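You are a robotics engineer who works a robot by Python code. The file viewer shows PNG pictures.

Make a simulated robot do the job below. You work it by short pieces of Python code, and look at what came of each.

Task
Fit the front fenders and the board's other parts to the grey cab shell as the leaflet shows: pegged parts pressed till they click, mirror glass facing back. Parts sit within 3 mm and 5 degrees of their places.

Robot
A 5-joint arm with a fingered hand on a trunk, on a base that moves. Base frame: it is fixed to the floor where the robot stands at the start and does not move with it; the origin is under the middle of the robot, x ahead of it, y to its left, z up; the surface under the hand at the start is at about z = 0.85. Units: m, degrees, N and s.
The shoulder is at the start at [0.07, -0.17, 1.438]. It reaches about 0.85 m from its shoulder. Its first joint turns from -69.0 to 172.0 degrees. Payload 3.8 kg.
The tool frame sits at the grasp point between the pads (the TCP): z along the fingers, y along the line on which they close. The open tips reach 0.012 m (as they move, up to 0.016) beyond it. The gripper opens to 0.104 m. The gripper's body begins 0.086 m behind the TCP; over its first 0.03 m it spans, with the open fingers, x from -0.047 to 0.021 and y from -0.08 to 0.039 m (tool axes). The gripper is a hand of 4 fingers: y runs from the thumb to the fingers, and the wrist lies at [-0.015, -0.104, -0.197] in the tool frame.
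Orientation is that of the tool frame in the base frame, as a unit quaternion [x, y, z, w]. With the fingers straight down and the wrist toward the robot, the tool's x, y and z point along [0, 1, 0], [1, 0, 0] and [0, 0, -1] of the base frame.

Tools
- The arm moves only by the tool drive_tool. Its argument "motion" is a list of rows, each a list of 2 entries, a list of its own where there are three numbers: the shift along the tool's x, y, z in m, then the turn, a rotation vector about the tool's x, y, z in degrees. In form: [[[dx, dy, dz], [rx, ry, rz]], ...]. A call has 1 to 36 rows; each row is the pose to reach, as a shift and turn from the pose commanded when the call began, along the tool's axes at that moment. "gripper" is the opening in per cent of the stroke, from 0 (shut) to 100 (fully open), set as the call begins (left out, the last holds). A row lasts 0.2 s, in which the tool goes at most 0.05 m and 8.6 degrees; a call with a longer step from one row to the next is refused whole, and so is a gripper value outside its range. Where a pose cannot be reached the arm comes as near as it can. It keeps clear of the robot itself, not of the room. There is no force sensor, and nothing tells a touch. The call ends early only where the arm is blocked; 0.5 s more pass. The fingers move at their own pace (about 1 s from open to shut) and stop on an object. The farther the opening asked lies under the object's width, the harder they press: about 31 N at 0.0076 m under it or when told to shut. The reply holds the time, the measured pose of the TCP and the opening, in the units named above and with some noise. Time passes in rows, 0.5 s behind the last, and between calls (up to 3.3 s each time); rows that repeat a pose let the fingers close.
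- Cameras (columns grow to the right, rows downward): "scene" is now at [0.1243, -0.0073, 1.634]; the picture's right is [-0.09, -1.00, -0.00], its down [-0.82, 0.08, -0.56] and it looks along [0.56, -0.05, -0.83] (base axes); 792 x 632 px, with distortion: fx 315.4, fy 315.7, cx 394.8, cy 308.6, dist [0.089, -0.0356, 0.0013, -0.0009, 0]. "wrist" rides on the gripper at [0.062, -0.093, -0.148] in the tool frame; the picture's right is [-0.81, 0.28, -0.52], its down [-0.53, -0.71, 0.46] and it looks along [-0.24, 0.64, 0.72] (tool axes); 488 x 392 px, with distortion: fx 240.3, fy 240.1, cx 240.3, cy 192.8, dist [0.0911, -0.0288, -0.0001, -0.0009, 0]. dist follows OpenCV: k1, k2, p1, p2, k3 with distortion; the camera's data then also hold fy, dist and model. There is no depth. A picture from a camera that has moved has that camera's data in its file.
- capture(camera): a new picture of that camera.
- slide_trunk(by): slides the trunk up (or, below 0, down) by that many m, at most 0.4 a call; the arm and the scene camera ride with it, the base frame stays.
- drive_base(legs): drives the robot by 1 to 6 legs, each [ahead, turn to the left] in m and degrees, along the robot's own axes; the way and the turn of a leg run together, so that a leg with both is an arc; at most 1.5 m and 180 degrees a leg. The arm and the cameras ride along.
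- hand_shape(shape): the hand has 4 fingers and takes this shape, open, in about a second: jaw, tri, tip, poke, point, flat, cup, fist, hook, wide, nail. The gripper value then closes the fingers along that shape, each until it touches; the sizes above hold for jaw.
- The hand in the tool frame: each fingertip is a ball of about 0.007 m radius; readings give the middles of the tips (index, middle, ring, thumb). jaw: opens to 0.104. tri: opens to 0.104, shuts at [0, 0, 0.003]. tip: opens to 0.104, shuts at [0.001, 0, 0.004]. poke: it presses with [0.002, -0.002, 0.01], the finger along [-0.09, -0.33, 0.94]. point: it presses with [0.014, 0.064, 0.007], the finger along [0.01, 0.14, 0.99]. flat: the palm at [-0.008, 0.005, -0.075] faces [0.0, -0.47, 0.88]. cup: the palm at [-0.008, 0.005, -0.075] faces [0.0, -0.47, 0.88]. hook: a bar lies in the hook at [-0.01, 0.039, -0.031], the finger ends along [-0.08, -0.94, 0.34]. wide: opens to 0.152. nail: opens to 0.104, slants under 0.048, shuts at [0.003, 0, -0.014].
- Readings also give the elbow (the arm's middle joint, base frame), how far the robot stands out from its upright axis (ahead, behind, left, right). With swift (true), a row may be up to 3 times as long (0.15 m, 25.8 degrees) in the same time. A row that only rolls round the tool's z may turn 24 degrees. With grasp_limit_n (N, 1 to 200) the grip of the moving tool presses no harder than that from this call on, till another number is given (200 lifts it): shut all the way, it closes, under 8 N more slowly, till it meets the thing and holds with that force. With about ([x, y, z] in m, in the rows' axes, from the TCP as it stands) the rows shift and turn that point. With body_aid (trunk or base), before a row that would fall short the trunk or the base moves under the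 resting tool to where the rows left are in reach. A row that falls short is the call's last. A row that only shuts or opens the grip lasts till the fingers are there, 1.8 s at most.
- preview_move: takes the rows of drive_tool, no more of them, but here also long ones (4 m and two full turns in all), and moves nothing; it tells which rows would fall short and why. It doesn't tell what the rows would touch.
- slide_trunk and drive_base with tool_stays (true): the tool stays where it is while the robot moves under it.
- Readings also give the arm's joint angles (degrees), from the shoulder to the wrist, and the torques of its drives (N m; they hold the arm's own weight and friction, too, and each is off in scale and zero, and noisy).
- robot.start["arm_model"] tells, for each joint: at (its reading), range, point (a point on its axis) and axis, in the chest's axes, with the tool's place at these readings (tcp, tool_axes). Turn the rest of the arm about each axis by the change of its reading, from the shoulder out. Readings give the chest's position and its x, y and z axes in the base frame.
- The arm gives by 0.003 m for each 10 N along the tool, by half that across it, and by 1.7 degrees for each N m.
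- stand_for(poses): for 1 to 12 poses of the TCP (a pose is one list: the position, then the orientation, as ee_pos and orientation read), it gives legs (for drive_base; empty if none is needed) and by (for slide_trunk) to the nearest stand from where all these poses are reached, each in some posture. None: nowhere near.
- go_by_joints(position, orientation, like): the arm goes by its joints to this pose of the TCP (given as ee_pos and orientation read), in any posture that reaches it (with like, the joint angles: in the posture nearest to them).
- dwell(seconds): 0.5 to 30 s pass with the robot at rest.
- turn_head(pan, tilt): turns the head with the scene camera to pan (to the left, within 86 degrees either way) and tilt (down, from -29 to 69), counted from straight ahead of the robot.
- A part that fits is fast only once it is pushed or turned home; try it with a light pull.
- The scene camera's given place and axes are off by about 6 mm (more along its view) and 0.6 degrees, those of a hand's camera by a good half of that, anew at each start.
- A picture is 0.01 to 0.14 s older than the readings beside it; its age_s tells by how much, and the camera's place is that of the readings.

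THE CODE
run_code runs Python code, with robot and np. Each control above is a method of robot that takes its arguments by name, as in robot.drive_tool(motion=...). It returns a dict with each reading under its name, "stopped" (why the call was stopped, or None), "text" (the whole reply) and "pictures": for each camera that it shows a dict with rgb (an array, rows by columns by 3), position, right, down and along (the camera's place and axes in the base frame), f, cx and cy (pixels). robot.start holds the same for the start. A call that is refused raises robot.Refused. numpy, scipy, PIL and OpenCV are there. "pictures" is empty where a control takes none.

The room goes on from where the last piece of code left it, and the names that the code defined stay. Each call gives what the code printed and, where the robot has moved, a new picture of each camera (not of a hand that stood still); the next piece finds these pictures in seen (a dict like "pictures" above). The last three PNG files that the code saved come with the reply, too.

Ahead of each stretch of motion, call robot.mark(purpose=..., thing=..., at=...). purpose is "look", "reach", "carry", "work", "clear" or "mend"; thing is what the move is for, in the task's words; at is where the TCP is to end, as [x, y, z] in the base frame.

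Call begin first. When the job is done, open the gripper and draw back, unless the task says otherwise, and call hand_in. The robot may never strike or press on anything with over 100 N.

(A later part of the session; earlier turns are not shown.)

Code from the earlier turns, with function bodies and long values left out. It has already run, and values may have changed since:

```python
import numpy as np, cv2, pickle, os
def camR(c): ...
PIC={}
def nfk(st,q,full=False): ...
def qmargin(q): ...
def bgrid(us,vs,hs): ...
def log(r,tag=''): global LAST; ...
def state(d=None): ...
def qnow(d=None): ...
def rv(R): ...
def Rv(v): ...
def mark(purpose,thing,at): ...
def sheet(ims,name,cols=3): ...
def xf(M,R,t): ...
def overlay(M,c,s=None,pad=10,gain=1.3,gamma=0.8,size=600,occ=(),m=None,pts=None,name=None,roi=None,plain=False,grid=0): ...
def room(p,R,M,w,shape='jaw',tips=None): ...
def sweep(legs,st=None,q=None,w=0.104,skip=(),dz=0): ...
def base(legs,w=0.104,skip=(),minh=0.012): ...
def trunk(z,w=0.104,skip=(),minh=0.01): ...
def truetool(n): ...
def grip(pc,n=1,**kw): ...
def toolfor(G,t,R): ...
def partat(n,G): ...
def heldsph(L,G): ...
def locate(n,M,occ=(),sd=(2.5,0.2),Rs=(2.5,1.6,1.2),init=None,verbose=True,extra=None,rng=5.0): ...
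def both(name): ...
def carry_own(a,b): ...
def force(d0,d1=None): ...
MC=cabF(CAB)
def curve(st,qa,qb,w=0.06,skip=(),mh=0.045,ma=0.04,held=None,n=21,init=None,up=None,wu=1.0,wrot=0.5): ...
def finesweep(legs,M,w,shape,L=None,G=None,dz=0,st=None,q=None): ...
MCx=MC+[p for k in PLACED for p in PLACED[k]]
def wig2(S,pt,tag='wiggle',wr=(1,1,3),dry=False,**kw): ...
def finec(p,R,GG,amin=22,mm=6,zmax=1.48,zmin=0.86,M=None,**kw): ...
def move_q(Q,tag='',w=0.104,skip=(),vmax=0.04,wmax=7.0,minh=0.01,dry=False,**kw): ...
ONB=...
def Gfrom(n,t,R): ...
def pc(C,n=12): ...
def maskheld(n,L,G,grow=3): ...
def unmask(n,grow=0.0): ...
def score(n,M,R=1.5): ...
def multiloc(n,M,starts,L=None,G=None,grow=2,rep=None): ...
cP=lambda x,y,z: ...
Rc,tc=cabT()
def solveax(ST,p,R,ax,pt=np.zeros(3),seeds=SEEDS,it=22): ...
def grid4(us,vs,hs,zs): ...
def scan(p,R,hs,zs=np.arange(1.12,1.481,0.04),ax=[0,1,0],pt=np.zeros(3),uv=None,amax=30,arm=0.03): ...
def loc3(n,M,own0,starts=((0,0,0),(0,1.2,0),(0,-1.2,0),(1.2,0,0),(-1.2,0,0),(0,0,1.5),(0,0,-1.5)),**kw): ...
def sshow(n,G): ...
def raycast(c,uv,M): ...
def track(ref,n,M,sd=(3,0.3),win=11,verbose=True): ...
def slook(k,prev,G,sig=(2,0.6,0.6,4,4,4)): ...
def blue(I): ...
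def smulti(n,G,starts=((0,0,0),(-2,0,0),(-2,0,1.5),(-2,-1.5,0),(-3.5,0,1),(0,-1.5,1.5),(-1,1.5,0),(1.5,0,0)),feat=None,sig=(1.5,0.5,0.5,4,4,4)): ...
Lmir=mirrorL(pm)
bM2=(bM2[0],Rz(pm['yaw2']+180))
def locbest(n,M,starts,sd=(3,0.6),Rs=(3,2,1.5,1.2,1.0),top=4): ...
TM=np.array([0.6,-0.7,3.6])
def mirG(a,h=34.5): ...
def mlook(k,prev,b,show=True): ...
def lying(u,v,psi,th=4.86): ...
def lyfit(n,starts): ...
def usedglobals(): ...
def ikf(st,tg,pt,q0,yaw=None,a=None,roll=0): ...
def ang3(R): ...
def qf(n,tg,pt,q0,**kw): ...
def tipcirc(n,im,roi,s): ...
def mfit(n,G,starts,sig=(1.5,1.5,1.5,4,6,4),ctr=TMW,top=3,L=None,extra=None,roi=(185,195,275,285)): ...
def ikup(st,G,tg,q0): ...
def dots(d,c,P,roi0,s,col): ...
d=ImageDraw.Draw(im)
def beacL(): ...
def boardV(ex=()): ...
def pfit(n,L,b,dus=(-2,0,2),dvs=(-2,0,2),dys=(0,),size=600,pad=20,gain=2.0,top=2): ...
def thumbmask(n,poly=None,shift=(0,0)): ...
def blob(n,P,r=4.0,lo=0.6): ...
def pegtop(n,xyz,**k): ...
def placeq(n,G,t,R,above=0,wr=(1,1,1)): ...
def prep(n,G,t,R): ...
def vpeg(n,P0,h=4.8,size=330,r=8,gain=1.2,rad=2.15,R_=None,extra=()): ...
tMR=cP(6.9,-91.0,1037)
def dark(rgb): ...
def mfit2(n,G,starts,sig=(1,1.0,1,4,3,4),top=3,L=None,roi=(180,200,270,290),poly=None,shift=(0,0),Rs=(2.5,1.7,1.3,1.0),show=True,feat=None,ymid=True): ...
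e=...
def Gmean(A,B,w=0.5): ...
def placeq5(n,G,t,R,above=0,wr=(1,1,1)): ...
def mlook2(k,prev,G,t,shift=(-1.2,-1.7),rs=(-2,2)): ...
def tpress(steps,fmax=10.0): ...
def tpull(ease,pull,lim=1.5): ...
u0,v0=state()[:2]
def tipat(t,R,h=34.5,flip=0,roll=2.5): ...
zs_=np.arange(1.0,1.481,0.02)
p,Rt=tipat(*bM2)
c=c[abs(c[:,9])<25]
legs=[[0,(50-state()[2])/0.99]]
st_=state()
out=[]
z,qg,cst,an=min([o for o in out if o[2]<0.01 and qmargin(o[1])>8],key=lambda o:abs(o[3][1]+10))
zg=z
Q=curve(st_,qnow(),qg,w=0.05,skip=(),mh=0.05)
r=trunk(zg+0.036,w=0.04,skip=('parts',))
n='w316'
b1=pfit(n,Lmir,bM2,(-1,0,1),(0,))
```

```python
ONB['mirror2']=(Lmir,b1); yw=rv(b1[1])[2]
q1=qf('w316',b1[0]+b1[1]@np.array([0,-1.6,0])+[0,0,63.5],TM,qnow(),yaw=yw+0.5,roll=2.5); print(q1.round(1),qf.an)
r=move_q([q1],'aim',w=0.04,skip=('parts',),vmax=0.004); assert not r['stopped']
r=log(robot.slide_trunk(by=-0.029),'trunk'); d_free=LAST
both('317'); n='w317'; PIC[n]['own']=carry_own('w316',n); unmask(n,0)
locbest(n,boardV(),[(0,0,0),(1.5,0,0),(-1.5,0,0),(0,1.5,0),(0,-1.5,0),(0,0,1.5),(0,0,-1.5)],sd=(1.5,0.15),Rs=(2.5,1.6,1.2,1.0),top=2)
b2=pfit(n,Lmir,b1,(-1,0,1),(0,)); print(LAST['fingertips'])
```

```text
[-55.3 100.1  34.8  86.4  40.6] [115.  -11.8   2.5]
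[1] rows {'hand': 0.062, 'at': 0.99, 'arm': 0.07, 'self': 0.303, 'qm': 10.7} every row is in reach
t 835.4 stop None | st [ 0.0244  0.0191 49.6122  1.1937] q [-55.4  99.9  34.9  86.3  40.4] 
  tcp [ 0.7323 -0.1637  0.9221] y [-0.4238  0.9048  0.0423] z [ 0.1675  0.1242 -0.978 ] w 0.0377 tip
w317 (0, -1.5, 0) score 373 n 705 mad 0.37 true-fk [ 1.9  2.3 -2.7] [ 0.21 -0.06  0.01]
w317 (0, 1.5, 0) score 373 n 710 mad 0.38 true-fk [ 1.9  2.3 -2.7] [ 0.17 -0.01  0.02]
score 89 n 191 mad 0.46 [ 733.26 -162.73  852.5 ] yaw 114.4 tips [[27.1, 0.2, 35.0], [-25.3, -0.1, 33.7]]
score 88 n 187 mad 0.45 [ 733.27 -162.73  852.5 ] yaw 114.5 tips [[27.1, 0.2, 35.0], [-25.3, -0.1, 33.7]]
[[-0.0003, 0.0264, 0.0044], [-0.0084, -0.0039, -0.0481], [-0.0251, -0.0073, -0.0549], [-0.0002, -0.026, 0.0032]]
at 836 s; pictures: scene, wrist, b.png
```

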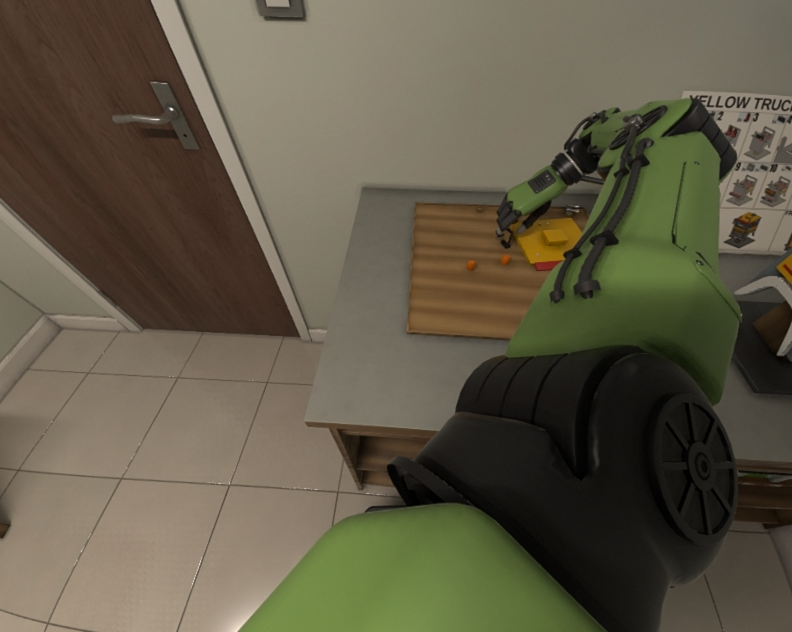

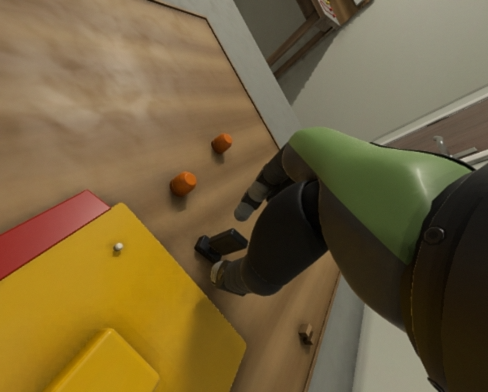

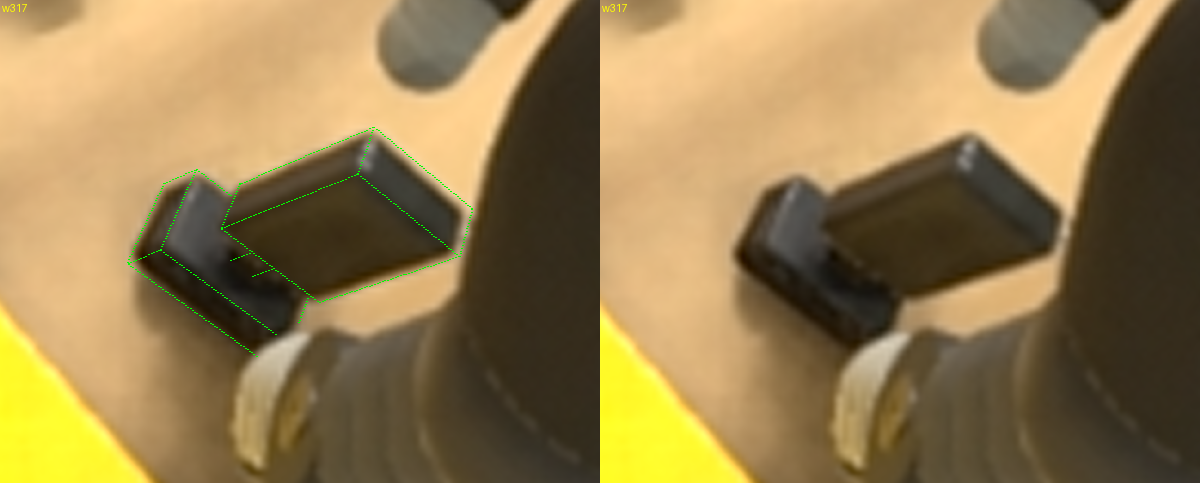

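```python
G317=Gfrom('w317',*b2); print(G317[0].round(2))
r=grip(0,1,grasp_limit_n=5); r=grip(0,1,grasp_limit_n=20)
both('318'); n='w318'; PIC[n]['own']=carry_own('w317',n)
G318=mfit2(n,G317,[((0,dy,0),(rx,0,rz)) for dy in (-1,0.5) for rx in (-3,0,3) for rz in (-3,3)],feat=dark,show=False,top=2)
mark('carry','mirror',tMR/1000+[0,0,0.04]); ONB.pop('mirror2',None)
r=trunk(1.39,w=0.02,skip=('parts',))
both('319'); n='w319'; PIC[n]['own']=carry_own('w317',n)
G319=mfit2(n,G318,[((0,0,0),(rx,ry,rz)) for rx in (-2,2) for ry in (-2,2) for rz in (-3,3)],feat=dark,top=3); print(LAST['fingertips'])
p,R=toolfor(G319,tMR,Rc); print(np.round(ang3(R),1)); c=finec(p,R,bgrid([state()[0]],[state()[1]],np.arange(-20,1,2.)),hc=-0.06); pc(c,20)
```

```text
[ 8.52 -2.2  37.82]
grip None 0.0043 [[0.0008, 0.0075, 0.0043], [-0.0079, -0.0038, -0.0499], [-0.0249, -0.0077, -0.058], [0.0003, -0.0114, 0.003]]
grip None 0.0 [[0.0008, 0.0063, 0.0031], [-0.008, -0.0045, -0.0555], [-0.0245, -0.0058, -0.0637], [-0.0003, -0.0097, 0.0033]]
score 85 n 134 mad 0.23 [ 7.03 -3.61 38.84] [ 0.4  0.3 -5.2] tips [[7.7, 2.3, 36.0], [-8.3, 2.4, 34.9]]
score 85 n 136 mad 0.26 [ 7.07 -3.72 38.56] [ 0.3  0.1 -4.7] tips [[7.9, 2.1, 35.8], [-8.1, 2.1, 34.7]]
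trunk None [ 0.0246  0.0184 49.6069  1.3878]
score 73 n 136 mad 0.38 [ 7.32 -3.03 38.94] [-1.   0.2 -0.6] tips [[7.6, 2.0, 36.0], [-8.7, 3.0, 35.3]]
score 73 n 134 mad 0.37 [ 7.27 -2.97 38.94] [-1.   0.   0.3] tips [[7.6, 2.1, 36.0], [-8.6, 2.8, 35.3]]
score 73 n 134 mad 0.37 [ 7.32 -3.01 38.95] [-0.9  0.2 -0.2] tips [[7.6, 2.1, 36.0], [-8.7, 2.9, 35.3]]
[[0.0008, 0.0063, 0.0031], [-0.0078, -0.0017, -0.0585], [-0.0257, -0.0038, -0.0645], [0.0003, -0.01, 0.003]]
[ -5.7 -12.1   3.3]
  u 0.02 v 0.02 h -20 z 1.251 q [-48. 133.  65.  25. 115.] sens [-1.4  1.4  0.9] arm 0.070
  u 0.02 v 0.02 h -18 z 1.280 q [-49. 129.  66.  22. 113.] sens [-1.5  1.5  1.1] arm 0.070
  u 0.02 v 0.02 h -16 z 1.303 q [-50. 126.  67.  20. 111.] sens [-1.7  1.6  1.4] arm 0.070
  u 0.02 v 0.02 h -14 z 1.324 q [-51. 122.  67.  18. 109.] sens [-1.8  1.8  1.6] arm 0.070
  u 0.02 v 0.02 h -12 z 1.343 q [-51. 119.  67.  17. 107.] sens [-2.   2.   1.9] arm 0.070
  u 0.02 v 0.02 h -10 z 1.360 q [-52. 115.  67.  16. 105.] sens [-2.3  2.3  2.3] arm 0.070
  u 0.02 v 0.02 h  -8 z 1.376 q [-52. 112.  66.  15. 103.] sens [-2.7  2.6  2.8] arm 0.070
  u 0.02 v 0.02 h  -6 z 1.391 q [-52. 108.  65.  15. 101.] sens [-3.1  3.1  3.4] arm 0.070
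  u 0.02 v 0.02 h  -4 z 1.405 q [-52. 105.  64.  14.  99.] sens [-3.8  3.8  4.2] arm 0.070
at 842 s; pictures: scene, wrist, b.png
```

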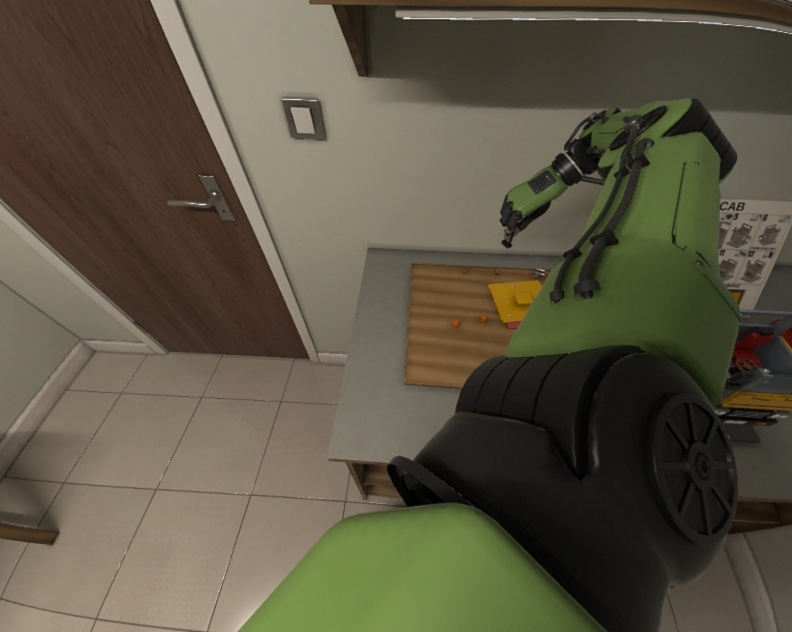

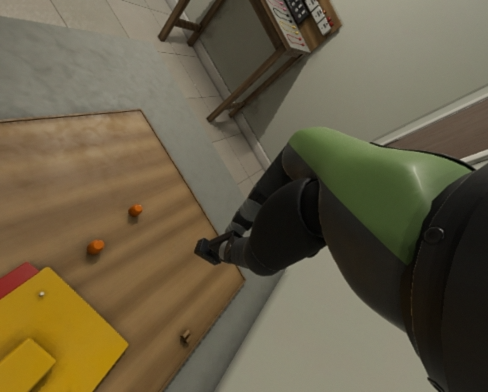

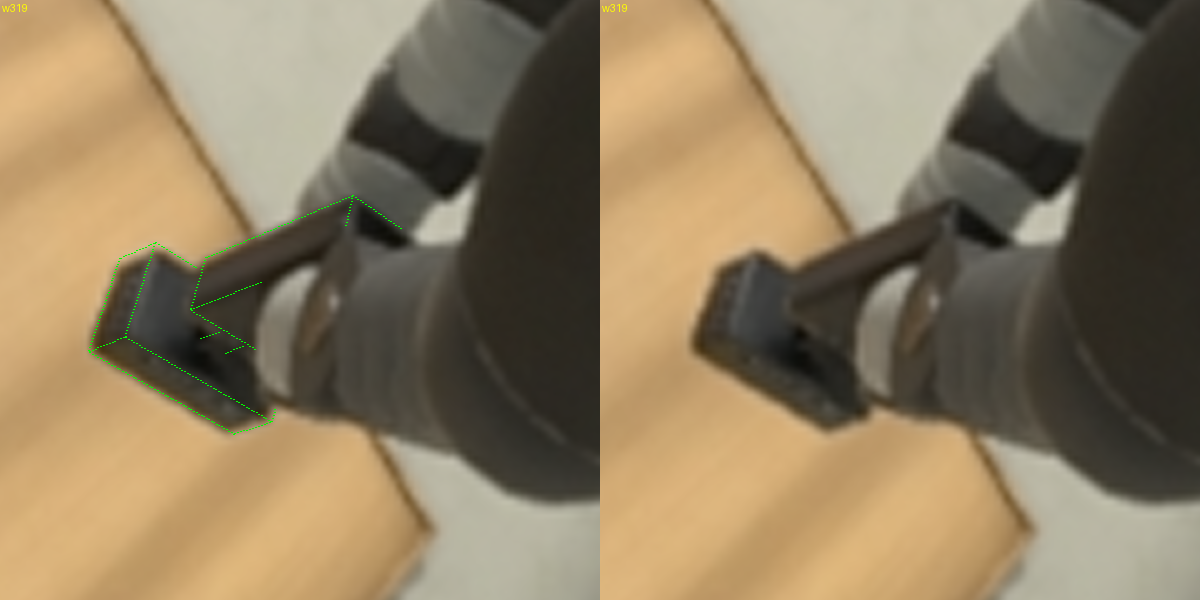

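```python
G319=Gmean(G318,G319)
p,R=toolfor(G319,tMR,Rc); c=finec(p,R,bgrid([state()[0]],[state()[1]],[-16.]),hc=-0.06); c=c[np.argmin(abs(c[:,4]+50))][None]; pc(c); qP=c[0,4:9]
st_=state(); legs=[[0,(-16-st_[2])/0.99]]
assert finesweep([[0,legs[0][1]-3]],MCx,8,'tip',Lmir,G319,q=qP)>15
Q=curve(st_,qnow(),qP,w=0.02,skip=('parts',),mh=0.05,held=heldsph(Lmir,G319))
r=move_q(Q,'carry mirror',w=0.02,skip=('parts',)); assert not r['stopped']
r=base(legs,w=0.02,skip=('cab',)); assert not r['stopped']
both('320'); n='w320'; PIC[n]['own']=carry_own('w309',n)
G320=mfit2(n,G319,[((0,0,0),(rx,ry,rz)) for rx in (-1.5,1.5) for ry in (-2,2) for rz in (-3,3)],feat=dark,top=3,sig=(0.7,0.7,0.7,3,3,3))
unmask(n,0); maskheld(n,Lmir,G320,grow=2); locate(n,MCx,rng=7); multiloc(n,MCx,[(0,0,0),(0,1.2,0),(1.2,0,0),(0,-1.2,0),(-1.2,0,0)],Lmir,G320)
prep(n,G320,tMR,Rc); placeq(n,G320,tMR,Rc,0)
sheet([overlay(MCx,n,size=800)]+[vpeg(n,cP(6.9,y,1037),size=400) for y in (-85,-97)],'/workdir/a.png',3)
```

```text
u 0.02 v 0.02 h -16 z 1.300 q [-50. 125.  67.  20. 110.] sens [-1.7  1.7  1.4] arm 0.070
fine sweep {'part': 36.0}
[10] rows {'hand': 0.091, 'at': 0.99, 'arm': 0.032, 'self': 0.269, 'qm': 10.6} every row is in reach
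t 844.4 stop None | st [ 0.0243  0.0187 49.6069  1.3884] q [-49.5 125.5  67.   20.  110.1] 
  tcp [0.8297 0.0973 1.1667] y [0.4927 0.8679 0.0627] z [ 0.2125 -0.0502 -0.9759] w 0.0 tip
{'hand': 0.086, 'arm': 0.031, 'umax': 0.024, 'end': array([  0.0243,   0.0187, -16.6627,   1.3884])}
base None [  0.0248   0.0196 -16.0413   1.3911]
score 77 n 150 mad 0.29 [ 8.2  -2.96 38.6 ] [1.7 0.1 8.2] tips [[7.4, 2.9, 34.8], [-8.6, 3.4, 35.6]]
score 77 n 151 mad 0.28 [ 8.2  -2.96 38.61] [1.7 0.1 8.2] tips [[7.4, 2.9, 34.9], [-8.6, 3.4, 35.7]]
score 77 n 153 mad 0.30 [ 8.28 -2.94 38.57] [1.6 0.3 7.4] tips [[7.4, 2.9, 34.8], [-8.7, 3.6, 35.6]]
w320 n 3191 mad 0.41 true-cam [-3.9  1.7 -1.7] [ 0.01 -0.12 -0.53] true-ee [-4.1  2.2 -2.1] true-fk [-3.9  1.7 -1.7]
w320 (0, 0, 0) score 2521 n 4628 mad 0.41 true-fk [-4.   1.6 -1.7] [ 0.09 -0.08 -0.54]
w320 (0, 1.2, 0) score 1970 n 4414 mad 0.53 true-fk [-3.7  2.2 -2. ] [ 0.36 -0.07 -0.33]
w320 (1.2, 0, 0) score 2527 n 4640 mad 0.41 true-fk [-4.   1.7 -1.7] [ 0.08 -0.08 -0.54]
w320 (0, -1.2, 0) score 2525 n 4638 mad 0.41 true-fk [-4.   1.6 -1.7] [ 0.09 -0.08 -0.54]
w320 (-1.2, 0, 0) score 1868 n 4361 mad 0.59 true-fk [-6.2  0.9  0.1] [ 0.22 -0.15 -0.49]
w320 part off place [-2.71  3.37 89.11] rot [ 0.51 -0.11 -9.2 ]
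q [-45.69 126.2   60.47  33.29 103.84] dq [ 4.21  0.6  -6.63 13.79 -6.56] trunk 1.2462 now 1.3911
at 848 s; pictures: scene, wrist, b.png, a.png
```

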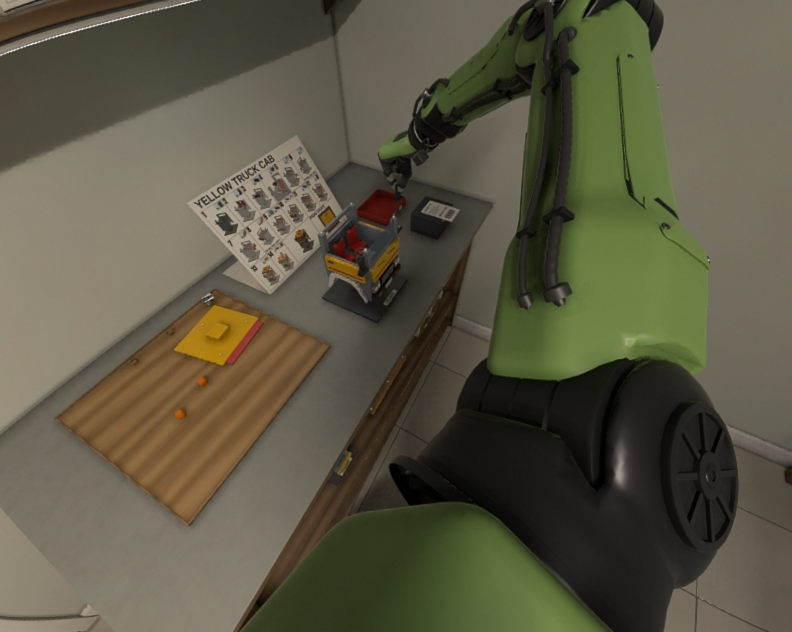

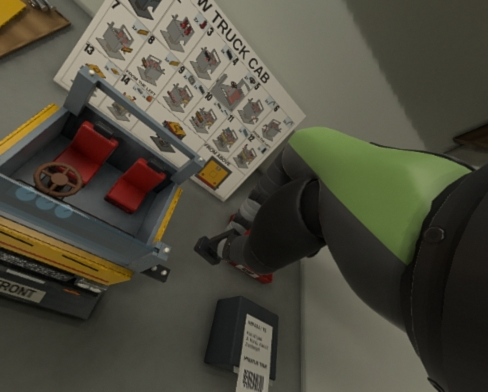

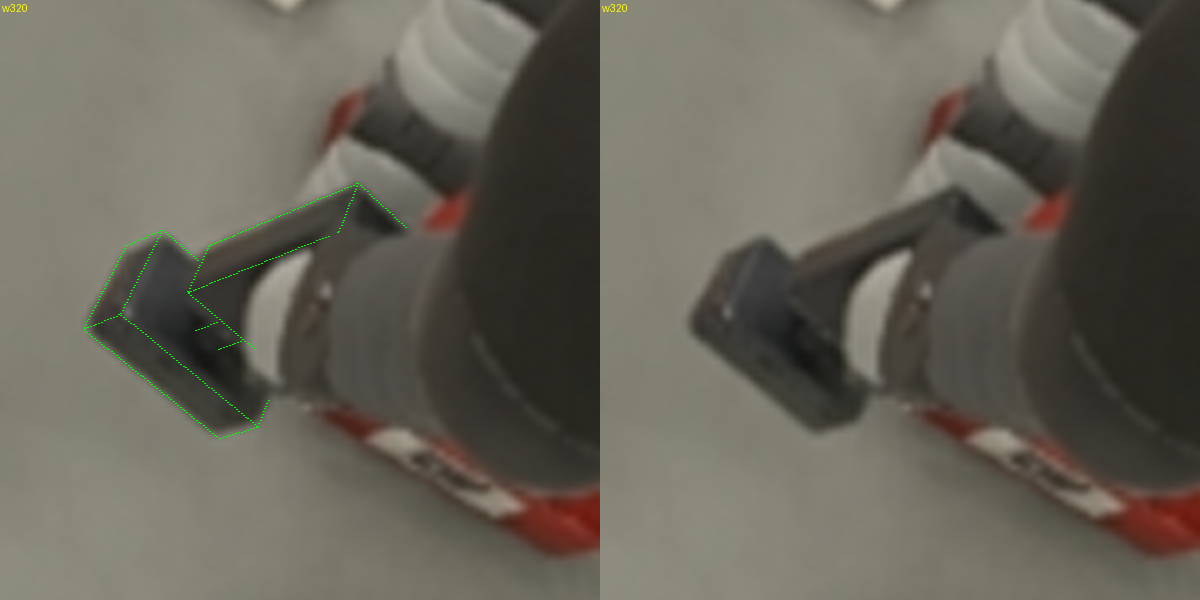

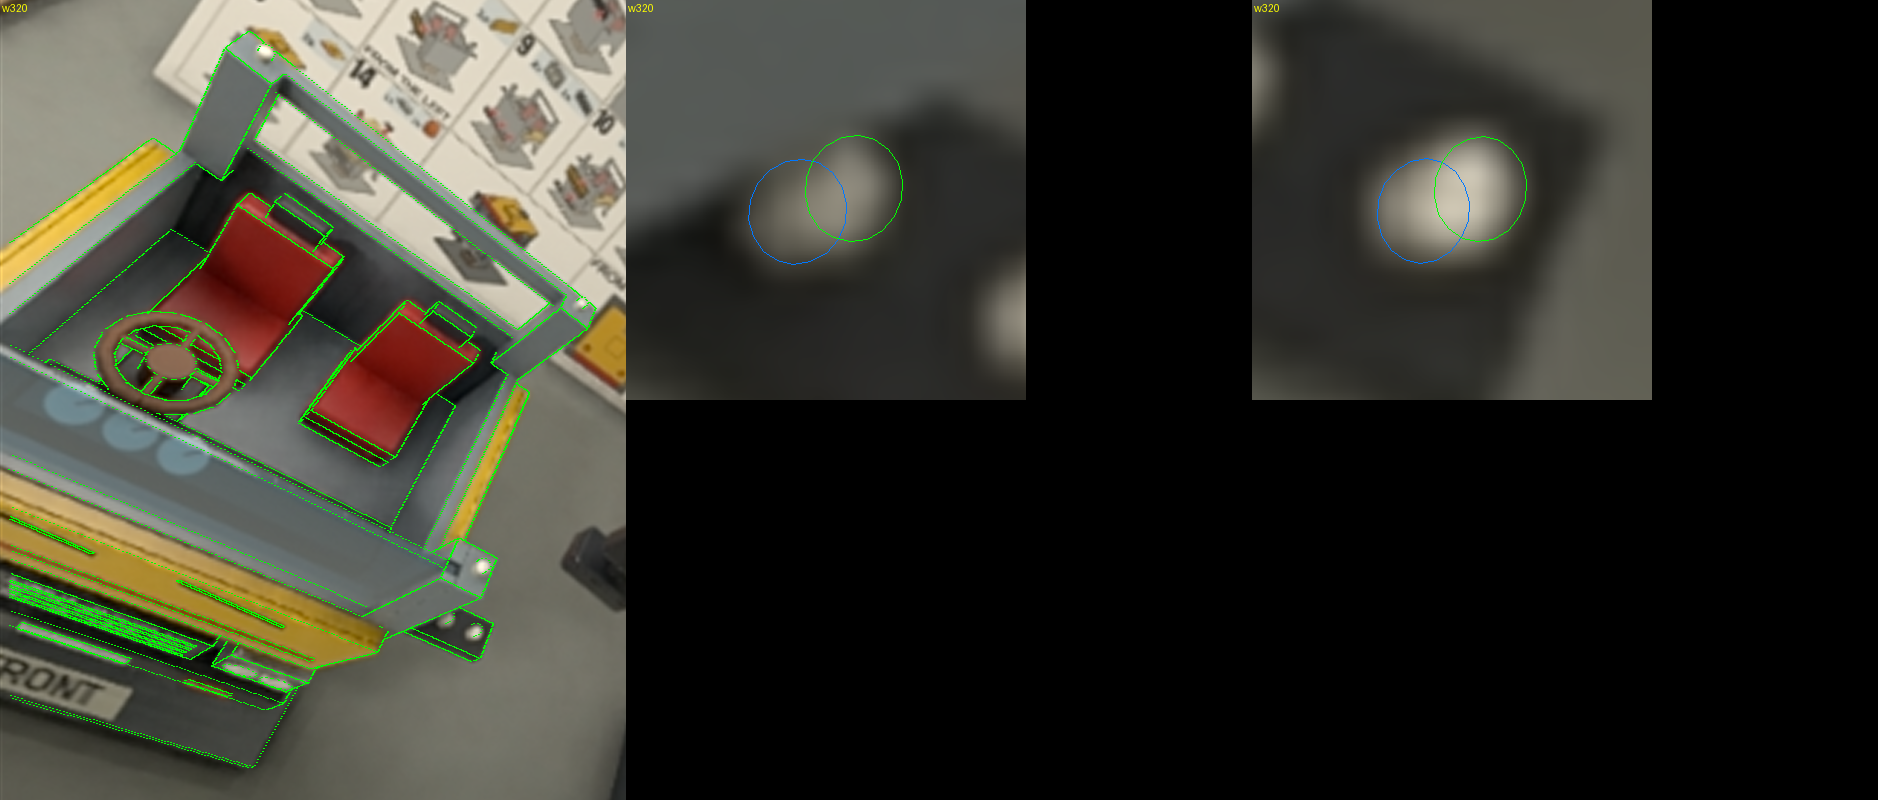

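```python
q_,z_=placeq('w320',G320,tMR+Rc@np.array([0,-0.7,0]),Rc,0)
r=move_q([q_],'aim',w=0.02,skip=('cab','parts'),vmax=0.02); assert not r['stopped']
r=trunk(z_+0.062,w=0.01,skip=('cab','parts')); d_free=LAST
n,G321=mlook2('321','w320',G320,tMR,shift=(-1.7,-1.5))
d,e=prep(n,G321,tMR,Rc); assert abs(d[1]+0.7)<2.2 and abs(e[2])<8
r=log(robot.slide_trunk(by=float(-(d[2]-18)/1000)),'trunk')
n,G322=mlook2('322','w321',G321,tMR,shift=(-1.7,-1.5))
```

```text
q [-45.69 126.25  60.17  33.58 103.9 ] dq [ 4.21  0.65 -6.93 14.08 -6.5 ] trunk 1.2448 now 1.3911
[5] rows {'hand': 0.291, 'at': 0.99, 'arm': 0.07, 'self': 0.265, 'qm': 16.1} every row is in reach
t 849.9 stop None | st [  0.0244   0.0196 -16.0012   1.3911] q [-45.5 125.9  60.2  33.6 103.8] 
  tcp [ 0.4294 -0.6872  1.2254] y [0.996  0.0607 0.066 ] z [ 0.0775 -0.2139 -0.9738] w 0.0 tip
trunk None [  0.0236   0.0193 -15.9955   1.3064]
w321 (1.2, 0, 0) score 1729 n 4484 mad 0.72 true-fk [-4.3  0.4  0.6] [ 0.26 -0.13 -0.2 ]
score 75 n 126 mad 0.16 [ 7.49 -3.12 38.6 ] [ 0.2 -0.4 -1.4] tips [[7.3, 3.1, 34.8], [-8.3, 2.2, 34.8]]
score 75 n 128 mad 0.15 [ 7.42 -3.11 38.63] [ 0.2 -0.7 -0.9] tips [[7.4, 3.2, 34.8], [-8.2, 2.1, 34.8]]
w321 part off place [-2.03 -4.04 65.06] rot [-0.46  0.38  1.77]
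with the old grip: w321 part off place [-1.91 -3.33 64.93] rot [ 0.09 -0.1   0.53]
[0.0014, 0.0067, 0.0041] [0.0009, -0.0089, 0.0031] force [0. 0. 0.]
w321 part off place [-2.03 -4.04 65.06] rot [-0.46  0.38  1.77]
Traceback (most recent call last):
  File "code722", line 5, in <module>
    d,e=prep(n,G321,tMR,Rc); assert abs(d[1]+0.7)<2.2 and abs(e[2])<8
                                    ^^^^^^^^^^^^^^^^^^^^^^^^^^^^^^^^^
AssertionError
at 851 s; pictures: scene, wrist, b.png
```

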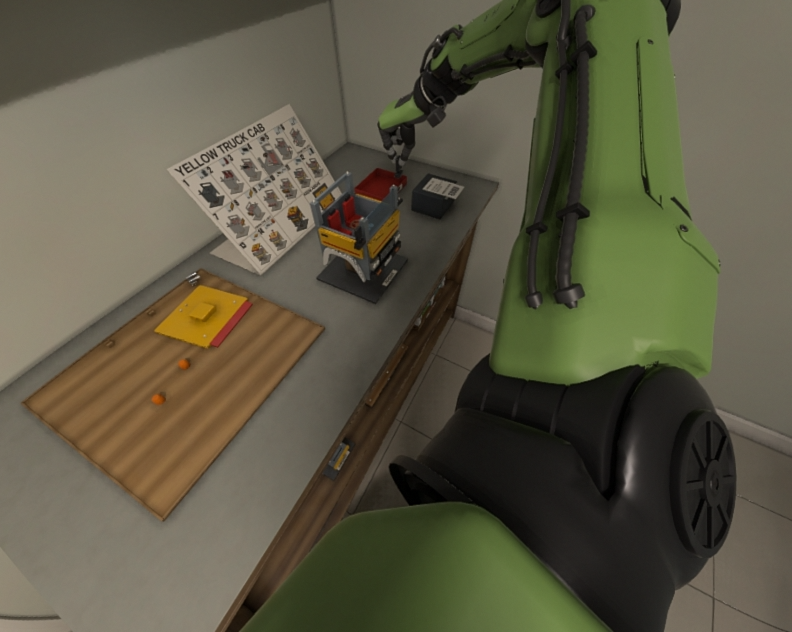

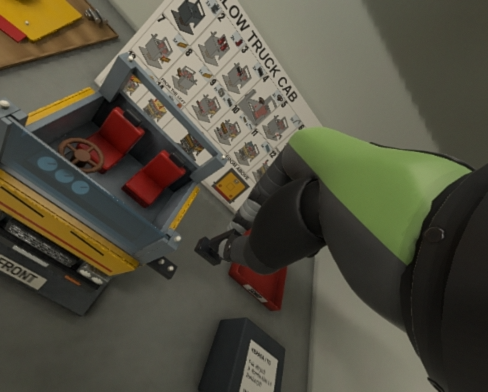

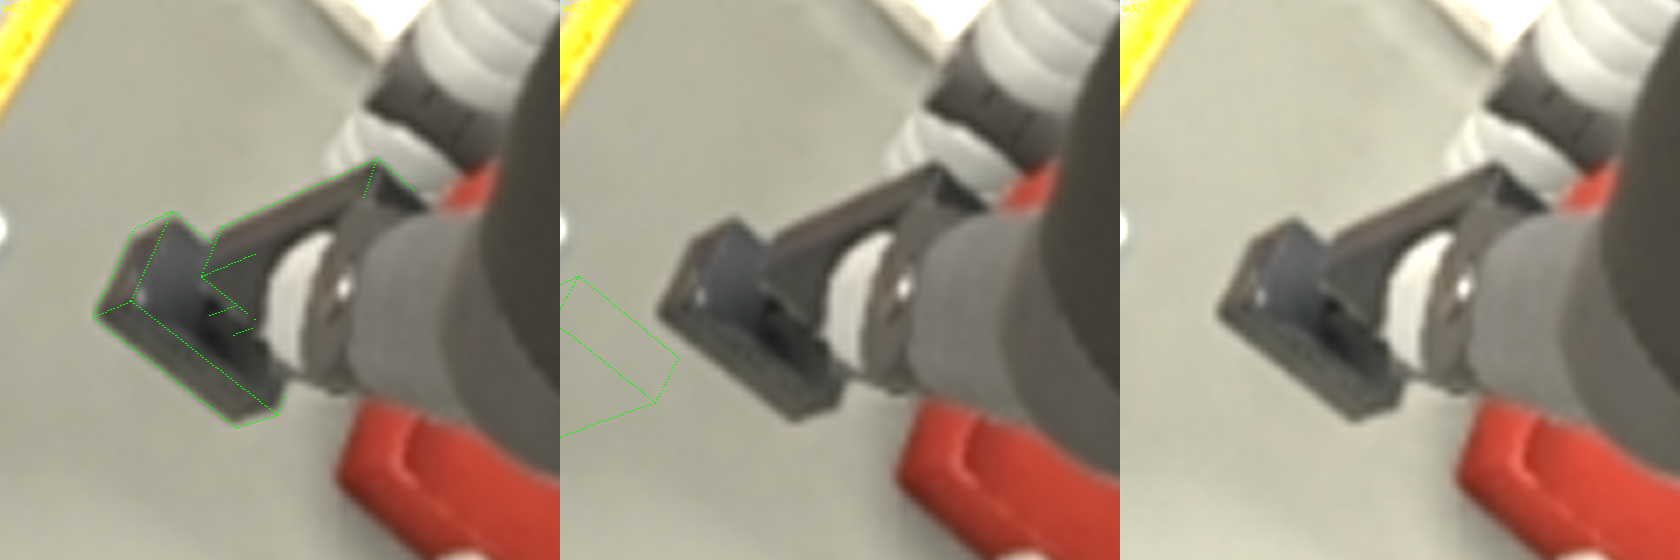

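```python
def camfix(n,M,L,G,rng=6,grow=2):
    """locate the camera from several starts, with a coarse search first"""
    o0=PIC[n]['own'].copy(); unmask(n,0)
    if L is not None: maskheld(n,L,G,grow=grow)
    out=[]
    for ini,rg in [(o0,rng),(o0,0)]:
        locate(n,M,init=ini.copy(),rng=rg,verbose=False); out.append((score(n,M),PIC[n]['own'].copy()))
    ob=max(out,key=lambda x:x[0][0])[1]
    for d in [(0,1.3,0),(1.3,0,0),(0,-1.3,0),(-1.3,0,0),(0,0,-1.3),(0,0,1.3)]:
        ini=ob.copy(); ini[:3]+=camR(PIC[n]).T@np.array(d,float); locate(n,M,init=ini,rng=0,Rs=(2.0,1.5,1.2,1.0),verbose=False); out.append((score(n,M),PIC[n]['own'].copy()))
    out.sort(key=lambda x:-x[0][0]); PIC[n]['own']=out[0][1]; p,R=truetool(n); pf,Rf=nfk(state(PIC[n]['read']),qnow(PIC[n]['read']))
    print(n,'score %.0f n %d mad %.2f'%out[0][0],'true-fk',((p-pf)*1000).round(1),rv(R@Rf.T).round(2),[int(o[0][0]) for o in out[1:]]); unmask(n,-1); return out[0][0]
def mlook2(k,prev,G,t,shift=(-1.2,-1.7),rs=(-2,2),new=True):
    n='w'+k
    if new: both(k)
    PIC[n]['own']=carry_own(prev,n); camfix(n,MCx,Lmir,G)
    G2=mfit2(n,G,[((0,0,0),(rx,ry,rz)) for rx in (-1.5,1.5) for ry in (-2,2) for rz in rs],feat=dark,shift=shift,top=2,sig=(0.7,0.7,0.7,2,2,3),show=False); prep(n,G2,t,Rc); print('with the old grip:',end=' '); prep(n,G,t,Rc); print(LAST['fingertips'][0],LAST['fingertips'][3],'force',force(d_free))
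    tt,RR=partat(n,G2); roi=(175,205,255,285)
    sheet([overlay(xf(Lmir,RR,tt),n,size=560,gain=2.2,roi=roi),overlay(xf(Lmir,Rc,t)+[MC[3],MC[9],MC[7]],n,size=560,gain=2.2,roi=roi),overlay(xf(Lmir,RR,tt),n,size=560,gain=2.6,roi=roi,plain=True)],'/workdir/b.png',3)
    return n,G2
n,G321=mlook2('321','w320',G320,tMR,shift=(-1.7,-1.5),new=False)
d,e=prep(n,G321,tMR,Rc); assert -4<d[1]<1.2 and abs(e[2])<8
r=log(robot.slide_trunk(by=float(-(d[2]-18)/1000)),'trunk')
n,G322=mlook2('322','w321',G321,tMR,shift=(-1.7,-1.5))
```

```text
w321 score 2598 n 4852 mad 0.41 true-fk [-2.6  2.2 -0.6] [-0.08 -0.1  -0.58] [2593, 2591, 1971, 1966, 1937, 1542, 1355]
score 75 n 128 mad 0.15 [ 7.42 -3.1  38.63] [ 0.2 -0.7 -0.9] tips [[7.4, 3.1, 34.8], [-8.2, 2.1, 34.8]]
score 74 n 127 mad 0.16 [ 7.47 -3.12 38.65] [ 0.3 -0.5 -1.3] tips [[7.3, 3.2, 34.8], [-8.3, 2.2, 34.8]]
w321 part off place [-0.35 -2.53 63.88] rot [-1.01  0.27  0.93]
with the old grip: w321 part off place [-0.25 -1.76 63.75] rot [-0.25 -0.08  0.15]
[0.0014, 0.0067, 0.0041] [0.0009, -0.0089, 0.0031] force [0. 0. 0.]
w321 part off place [-0.35 -2.53 63.88] rot [-1.01  0.27  0.93]
w322 score 2732 n 5215 mad 0.44 true-fk [-3.   1.5 -0.4] [-0.13 -0.03 -0.67] [2708, 2703, 2013, 2004, 1979, 1838, 1739]
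score 64 n 123 mad 0.30 [ 7.52 -3.36 38.57] [ 0.3  0.3 -1.6] tips [[7.3, 3.0, 34.8], [-8.3, 2.3, 34.7]]
score 63 n 122 mad 0.29 [ 7.49 -3.34 38.56] [ 0.2  0.2 -1.5] tips [[7.4, 2.9, 34.8], [-8.2, 2.2, 34.7]]
w322 part off place [-0.4  -1.35 18.45] rot [-0.79  1.06  2.36]
with the old grip: w322 part off place [-0.14 -1.44 18.43] rot [-0.99  0.38  0.9 ]
[0.0014, 0.0067, 0.0041] [0.0009, -0.0089, 0.0031] force [-0.3 -0.1  0.3]
at 853 s; pictures: scene, wrist, b.png
```

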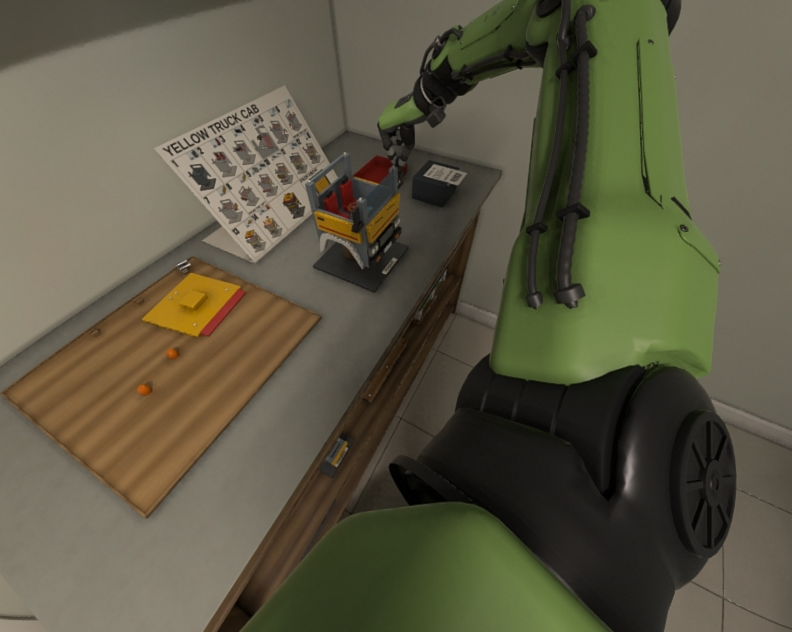

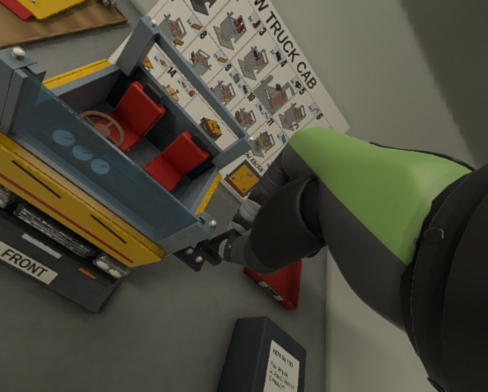

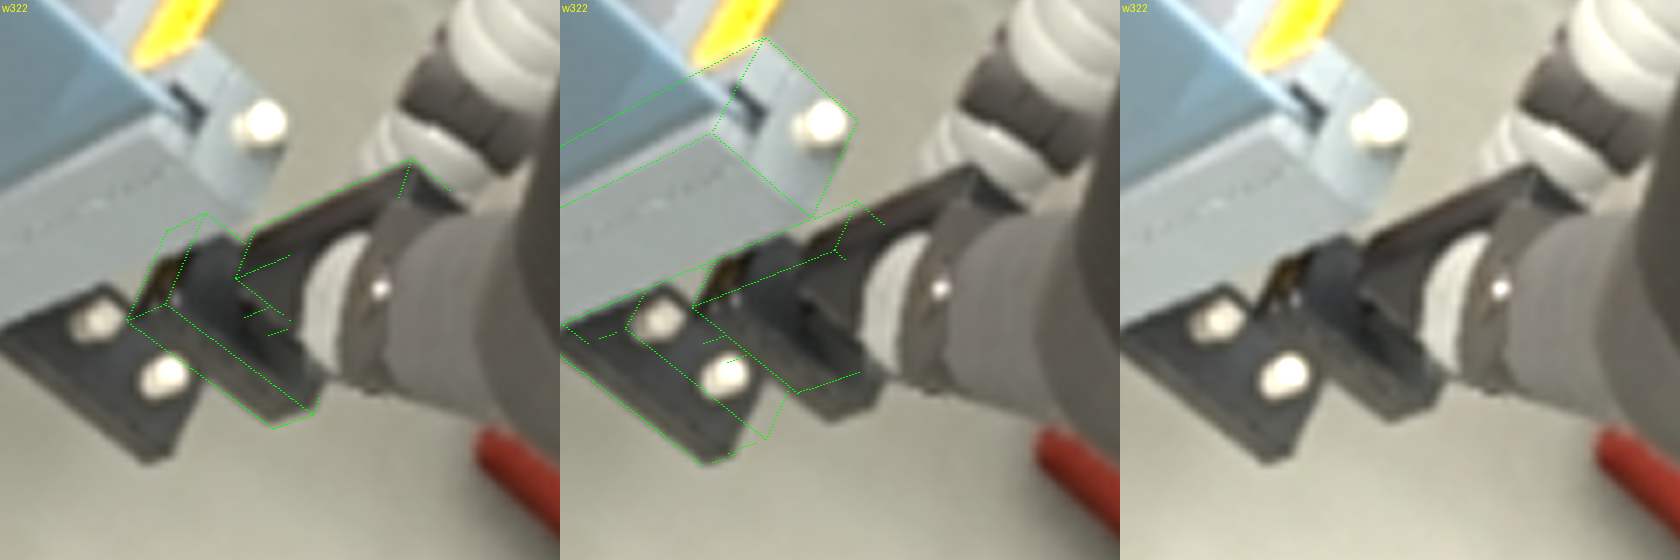

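```python
Gc_=Gmean(G321,G322); mark('work','mirror',toolfor(Gc_,tMR,Rc)[0])
r=wig2([((0.1,1.3,0),(0.7,-0.5,-1.3))],Gc_[0]/1000,'aim',wr=(1,1,1))
r=log(robot.slide_trunk(by=-0.0112),'trunk'); d_free=LAST
n,G323=mlook2('323','w322',Gc_,tMR,shift=(-1.7,-1.5))
```

```text
planned turn [ 0.91 -0.55 -1.15] shift [ 0.1  1.3 -0. ]
aim went [ 0.1  1.6 -0.7] [ 0.96 -0.57 -1.04] w 0.0 None
w323 score 2819 n 5157 mad 0.39 true-fk [-1.5  3.8 -0.4] [-0.12 -0.09 -0.63] [2804, 2127, 2106, 2093, 1891, 1680, 1530]
score 65 n 122 mad 0.34 [ 5.43 -5.28 38.22] [  1.8  -0.8 -11.7] tips [[8.0, 3.1, 34.4], [-8.8, 1.3, 34.7]]
score 64 n 124 mad 0.37 [ 5.48 -5.26 38.24] [  1.6  -0.8 -11.5] tips [[8.1, 3.1, 34.4], [-8.7, 1.3, 34.7]]
w323 part off place [-2.88 -2.02  6.84] rot [-1.82  4.11 11.55]
with the old grip: w323 part off place [-0.87 -0.01  6.19] rot [0.01 0.04 0.58]
[0.0023, 0.0069, 0.0045] [-0.0025, -0.0092, 0.0027] force [0. 0. 0.]
at 854 s; pictures: scene, wrist, b.png
```

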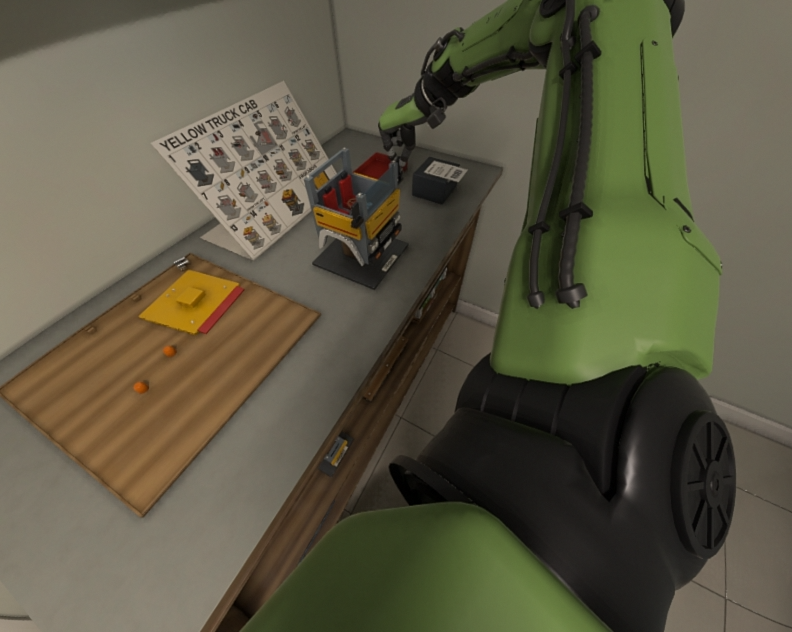

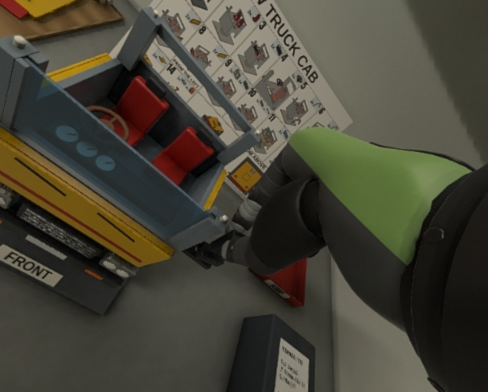

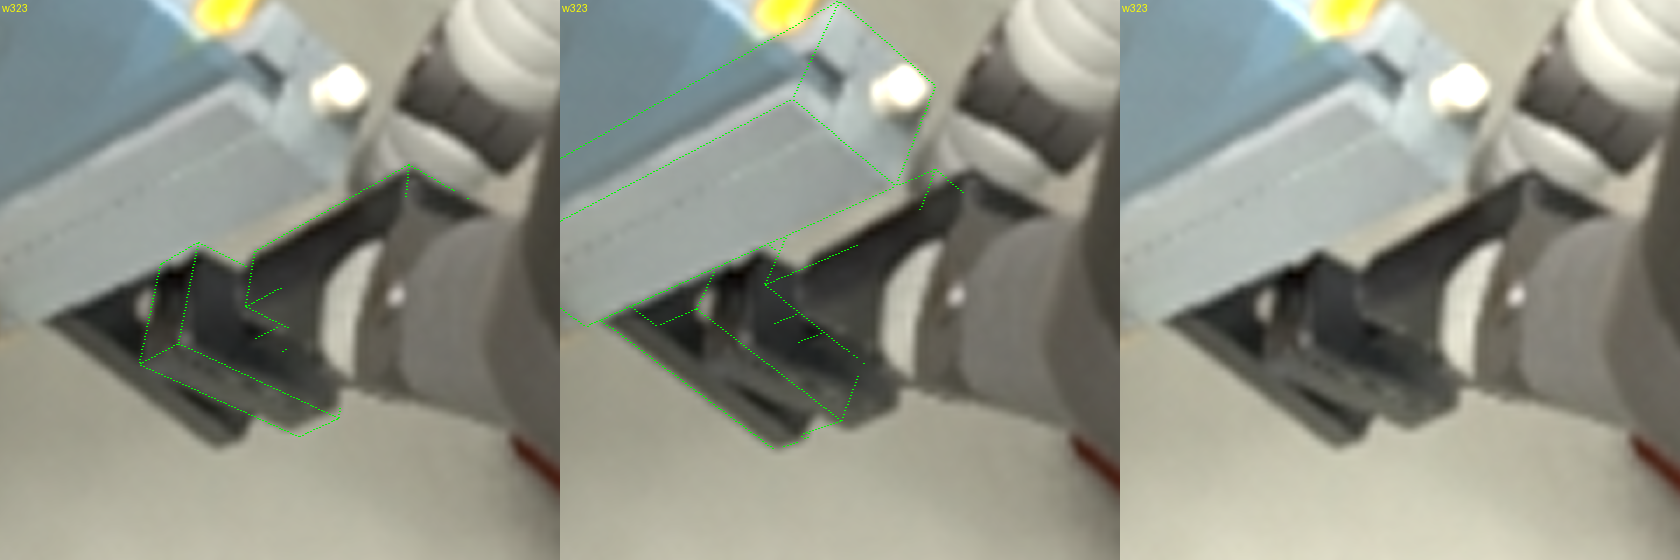

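```python
r=grip(0,2,grasp_limit_n=11)
both('324'); n='w324'; ft=LAST['fingertips']; sh=(-1.7+(0.9-ft[3][0]*1000)*0.95,-1.5+(0.9-ft[3][0]*1000)*0.6); print(sh)
Gx_=Gmean(Gc_,G323,float(np.clip((0.9-ft[3][0]*1000)/3.4,0,1.2)))
n,G324=mlook2('324','w323',Gx_,tMR,shift=sh,rs=(-4,0,4),new=False)
```

```text
grip None 0.0 [[0.0027, 0.0058, 0.005], [-0.0078, -0.0017, -0.0585], [-0.0257, -0.0038, -0.0645], [0.0, -0.0098, 0.003]]
(-0.845, -0.96)
w324 score 2822 n 5155 mad 0.40 true-fk [-1.8  3.4 -0.5] [-0.09 -0.12 -0.76] [2807, 2789, 2085, 2082, 2077, 2071, 1499]
score 71 n 125 mad 0.18 [ 8.72 -3.91 38.51] [-1.6  2.6 -5. ] tips [[7.3, 2.8, 33.8], [-8.6, 2.3, 35.1]]
score 70 n 124 mad 0.18 [ 8.6  -3.89 38.59] [-1.6  2.3 -4.9] tips [[7.3, 2.8, 33.9], [-8.7, 2.3, 35.1]]
w324 part off place [-1.58  0.9   5.4 ] rot [1.7  0.64 8.91]
with the old grip: w324 part off place [-1.39 -0.84  5.79] rot [-0.44  1.14  3.49]
[0.0027, 0.0058, 0.005] [0.0, -0.0098, 0.003] force [0.2 0.6 0.9]
at 855 s; pictures: scene, wrist, b.png
```

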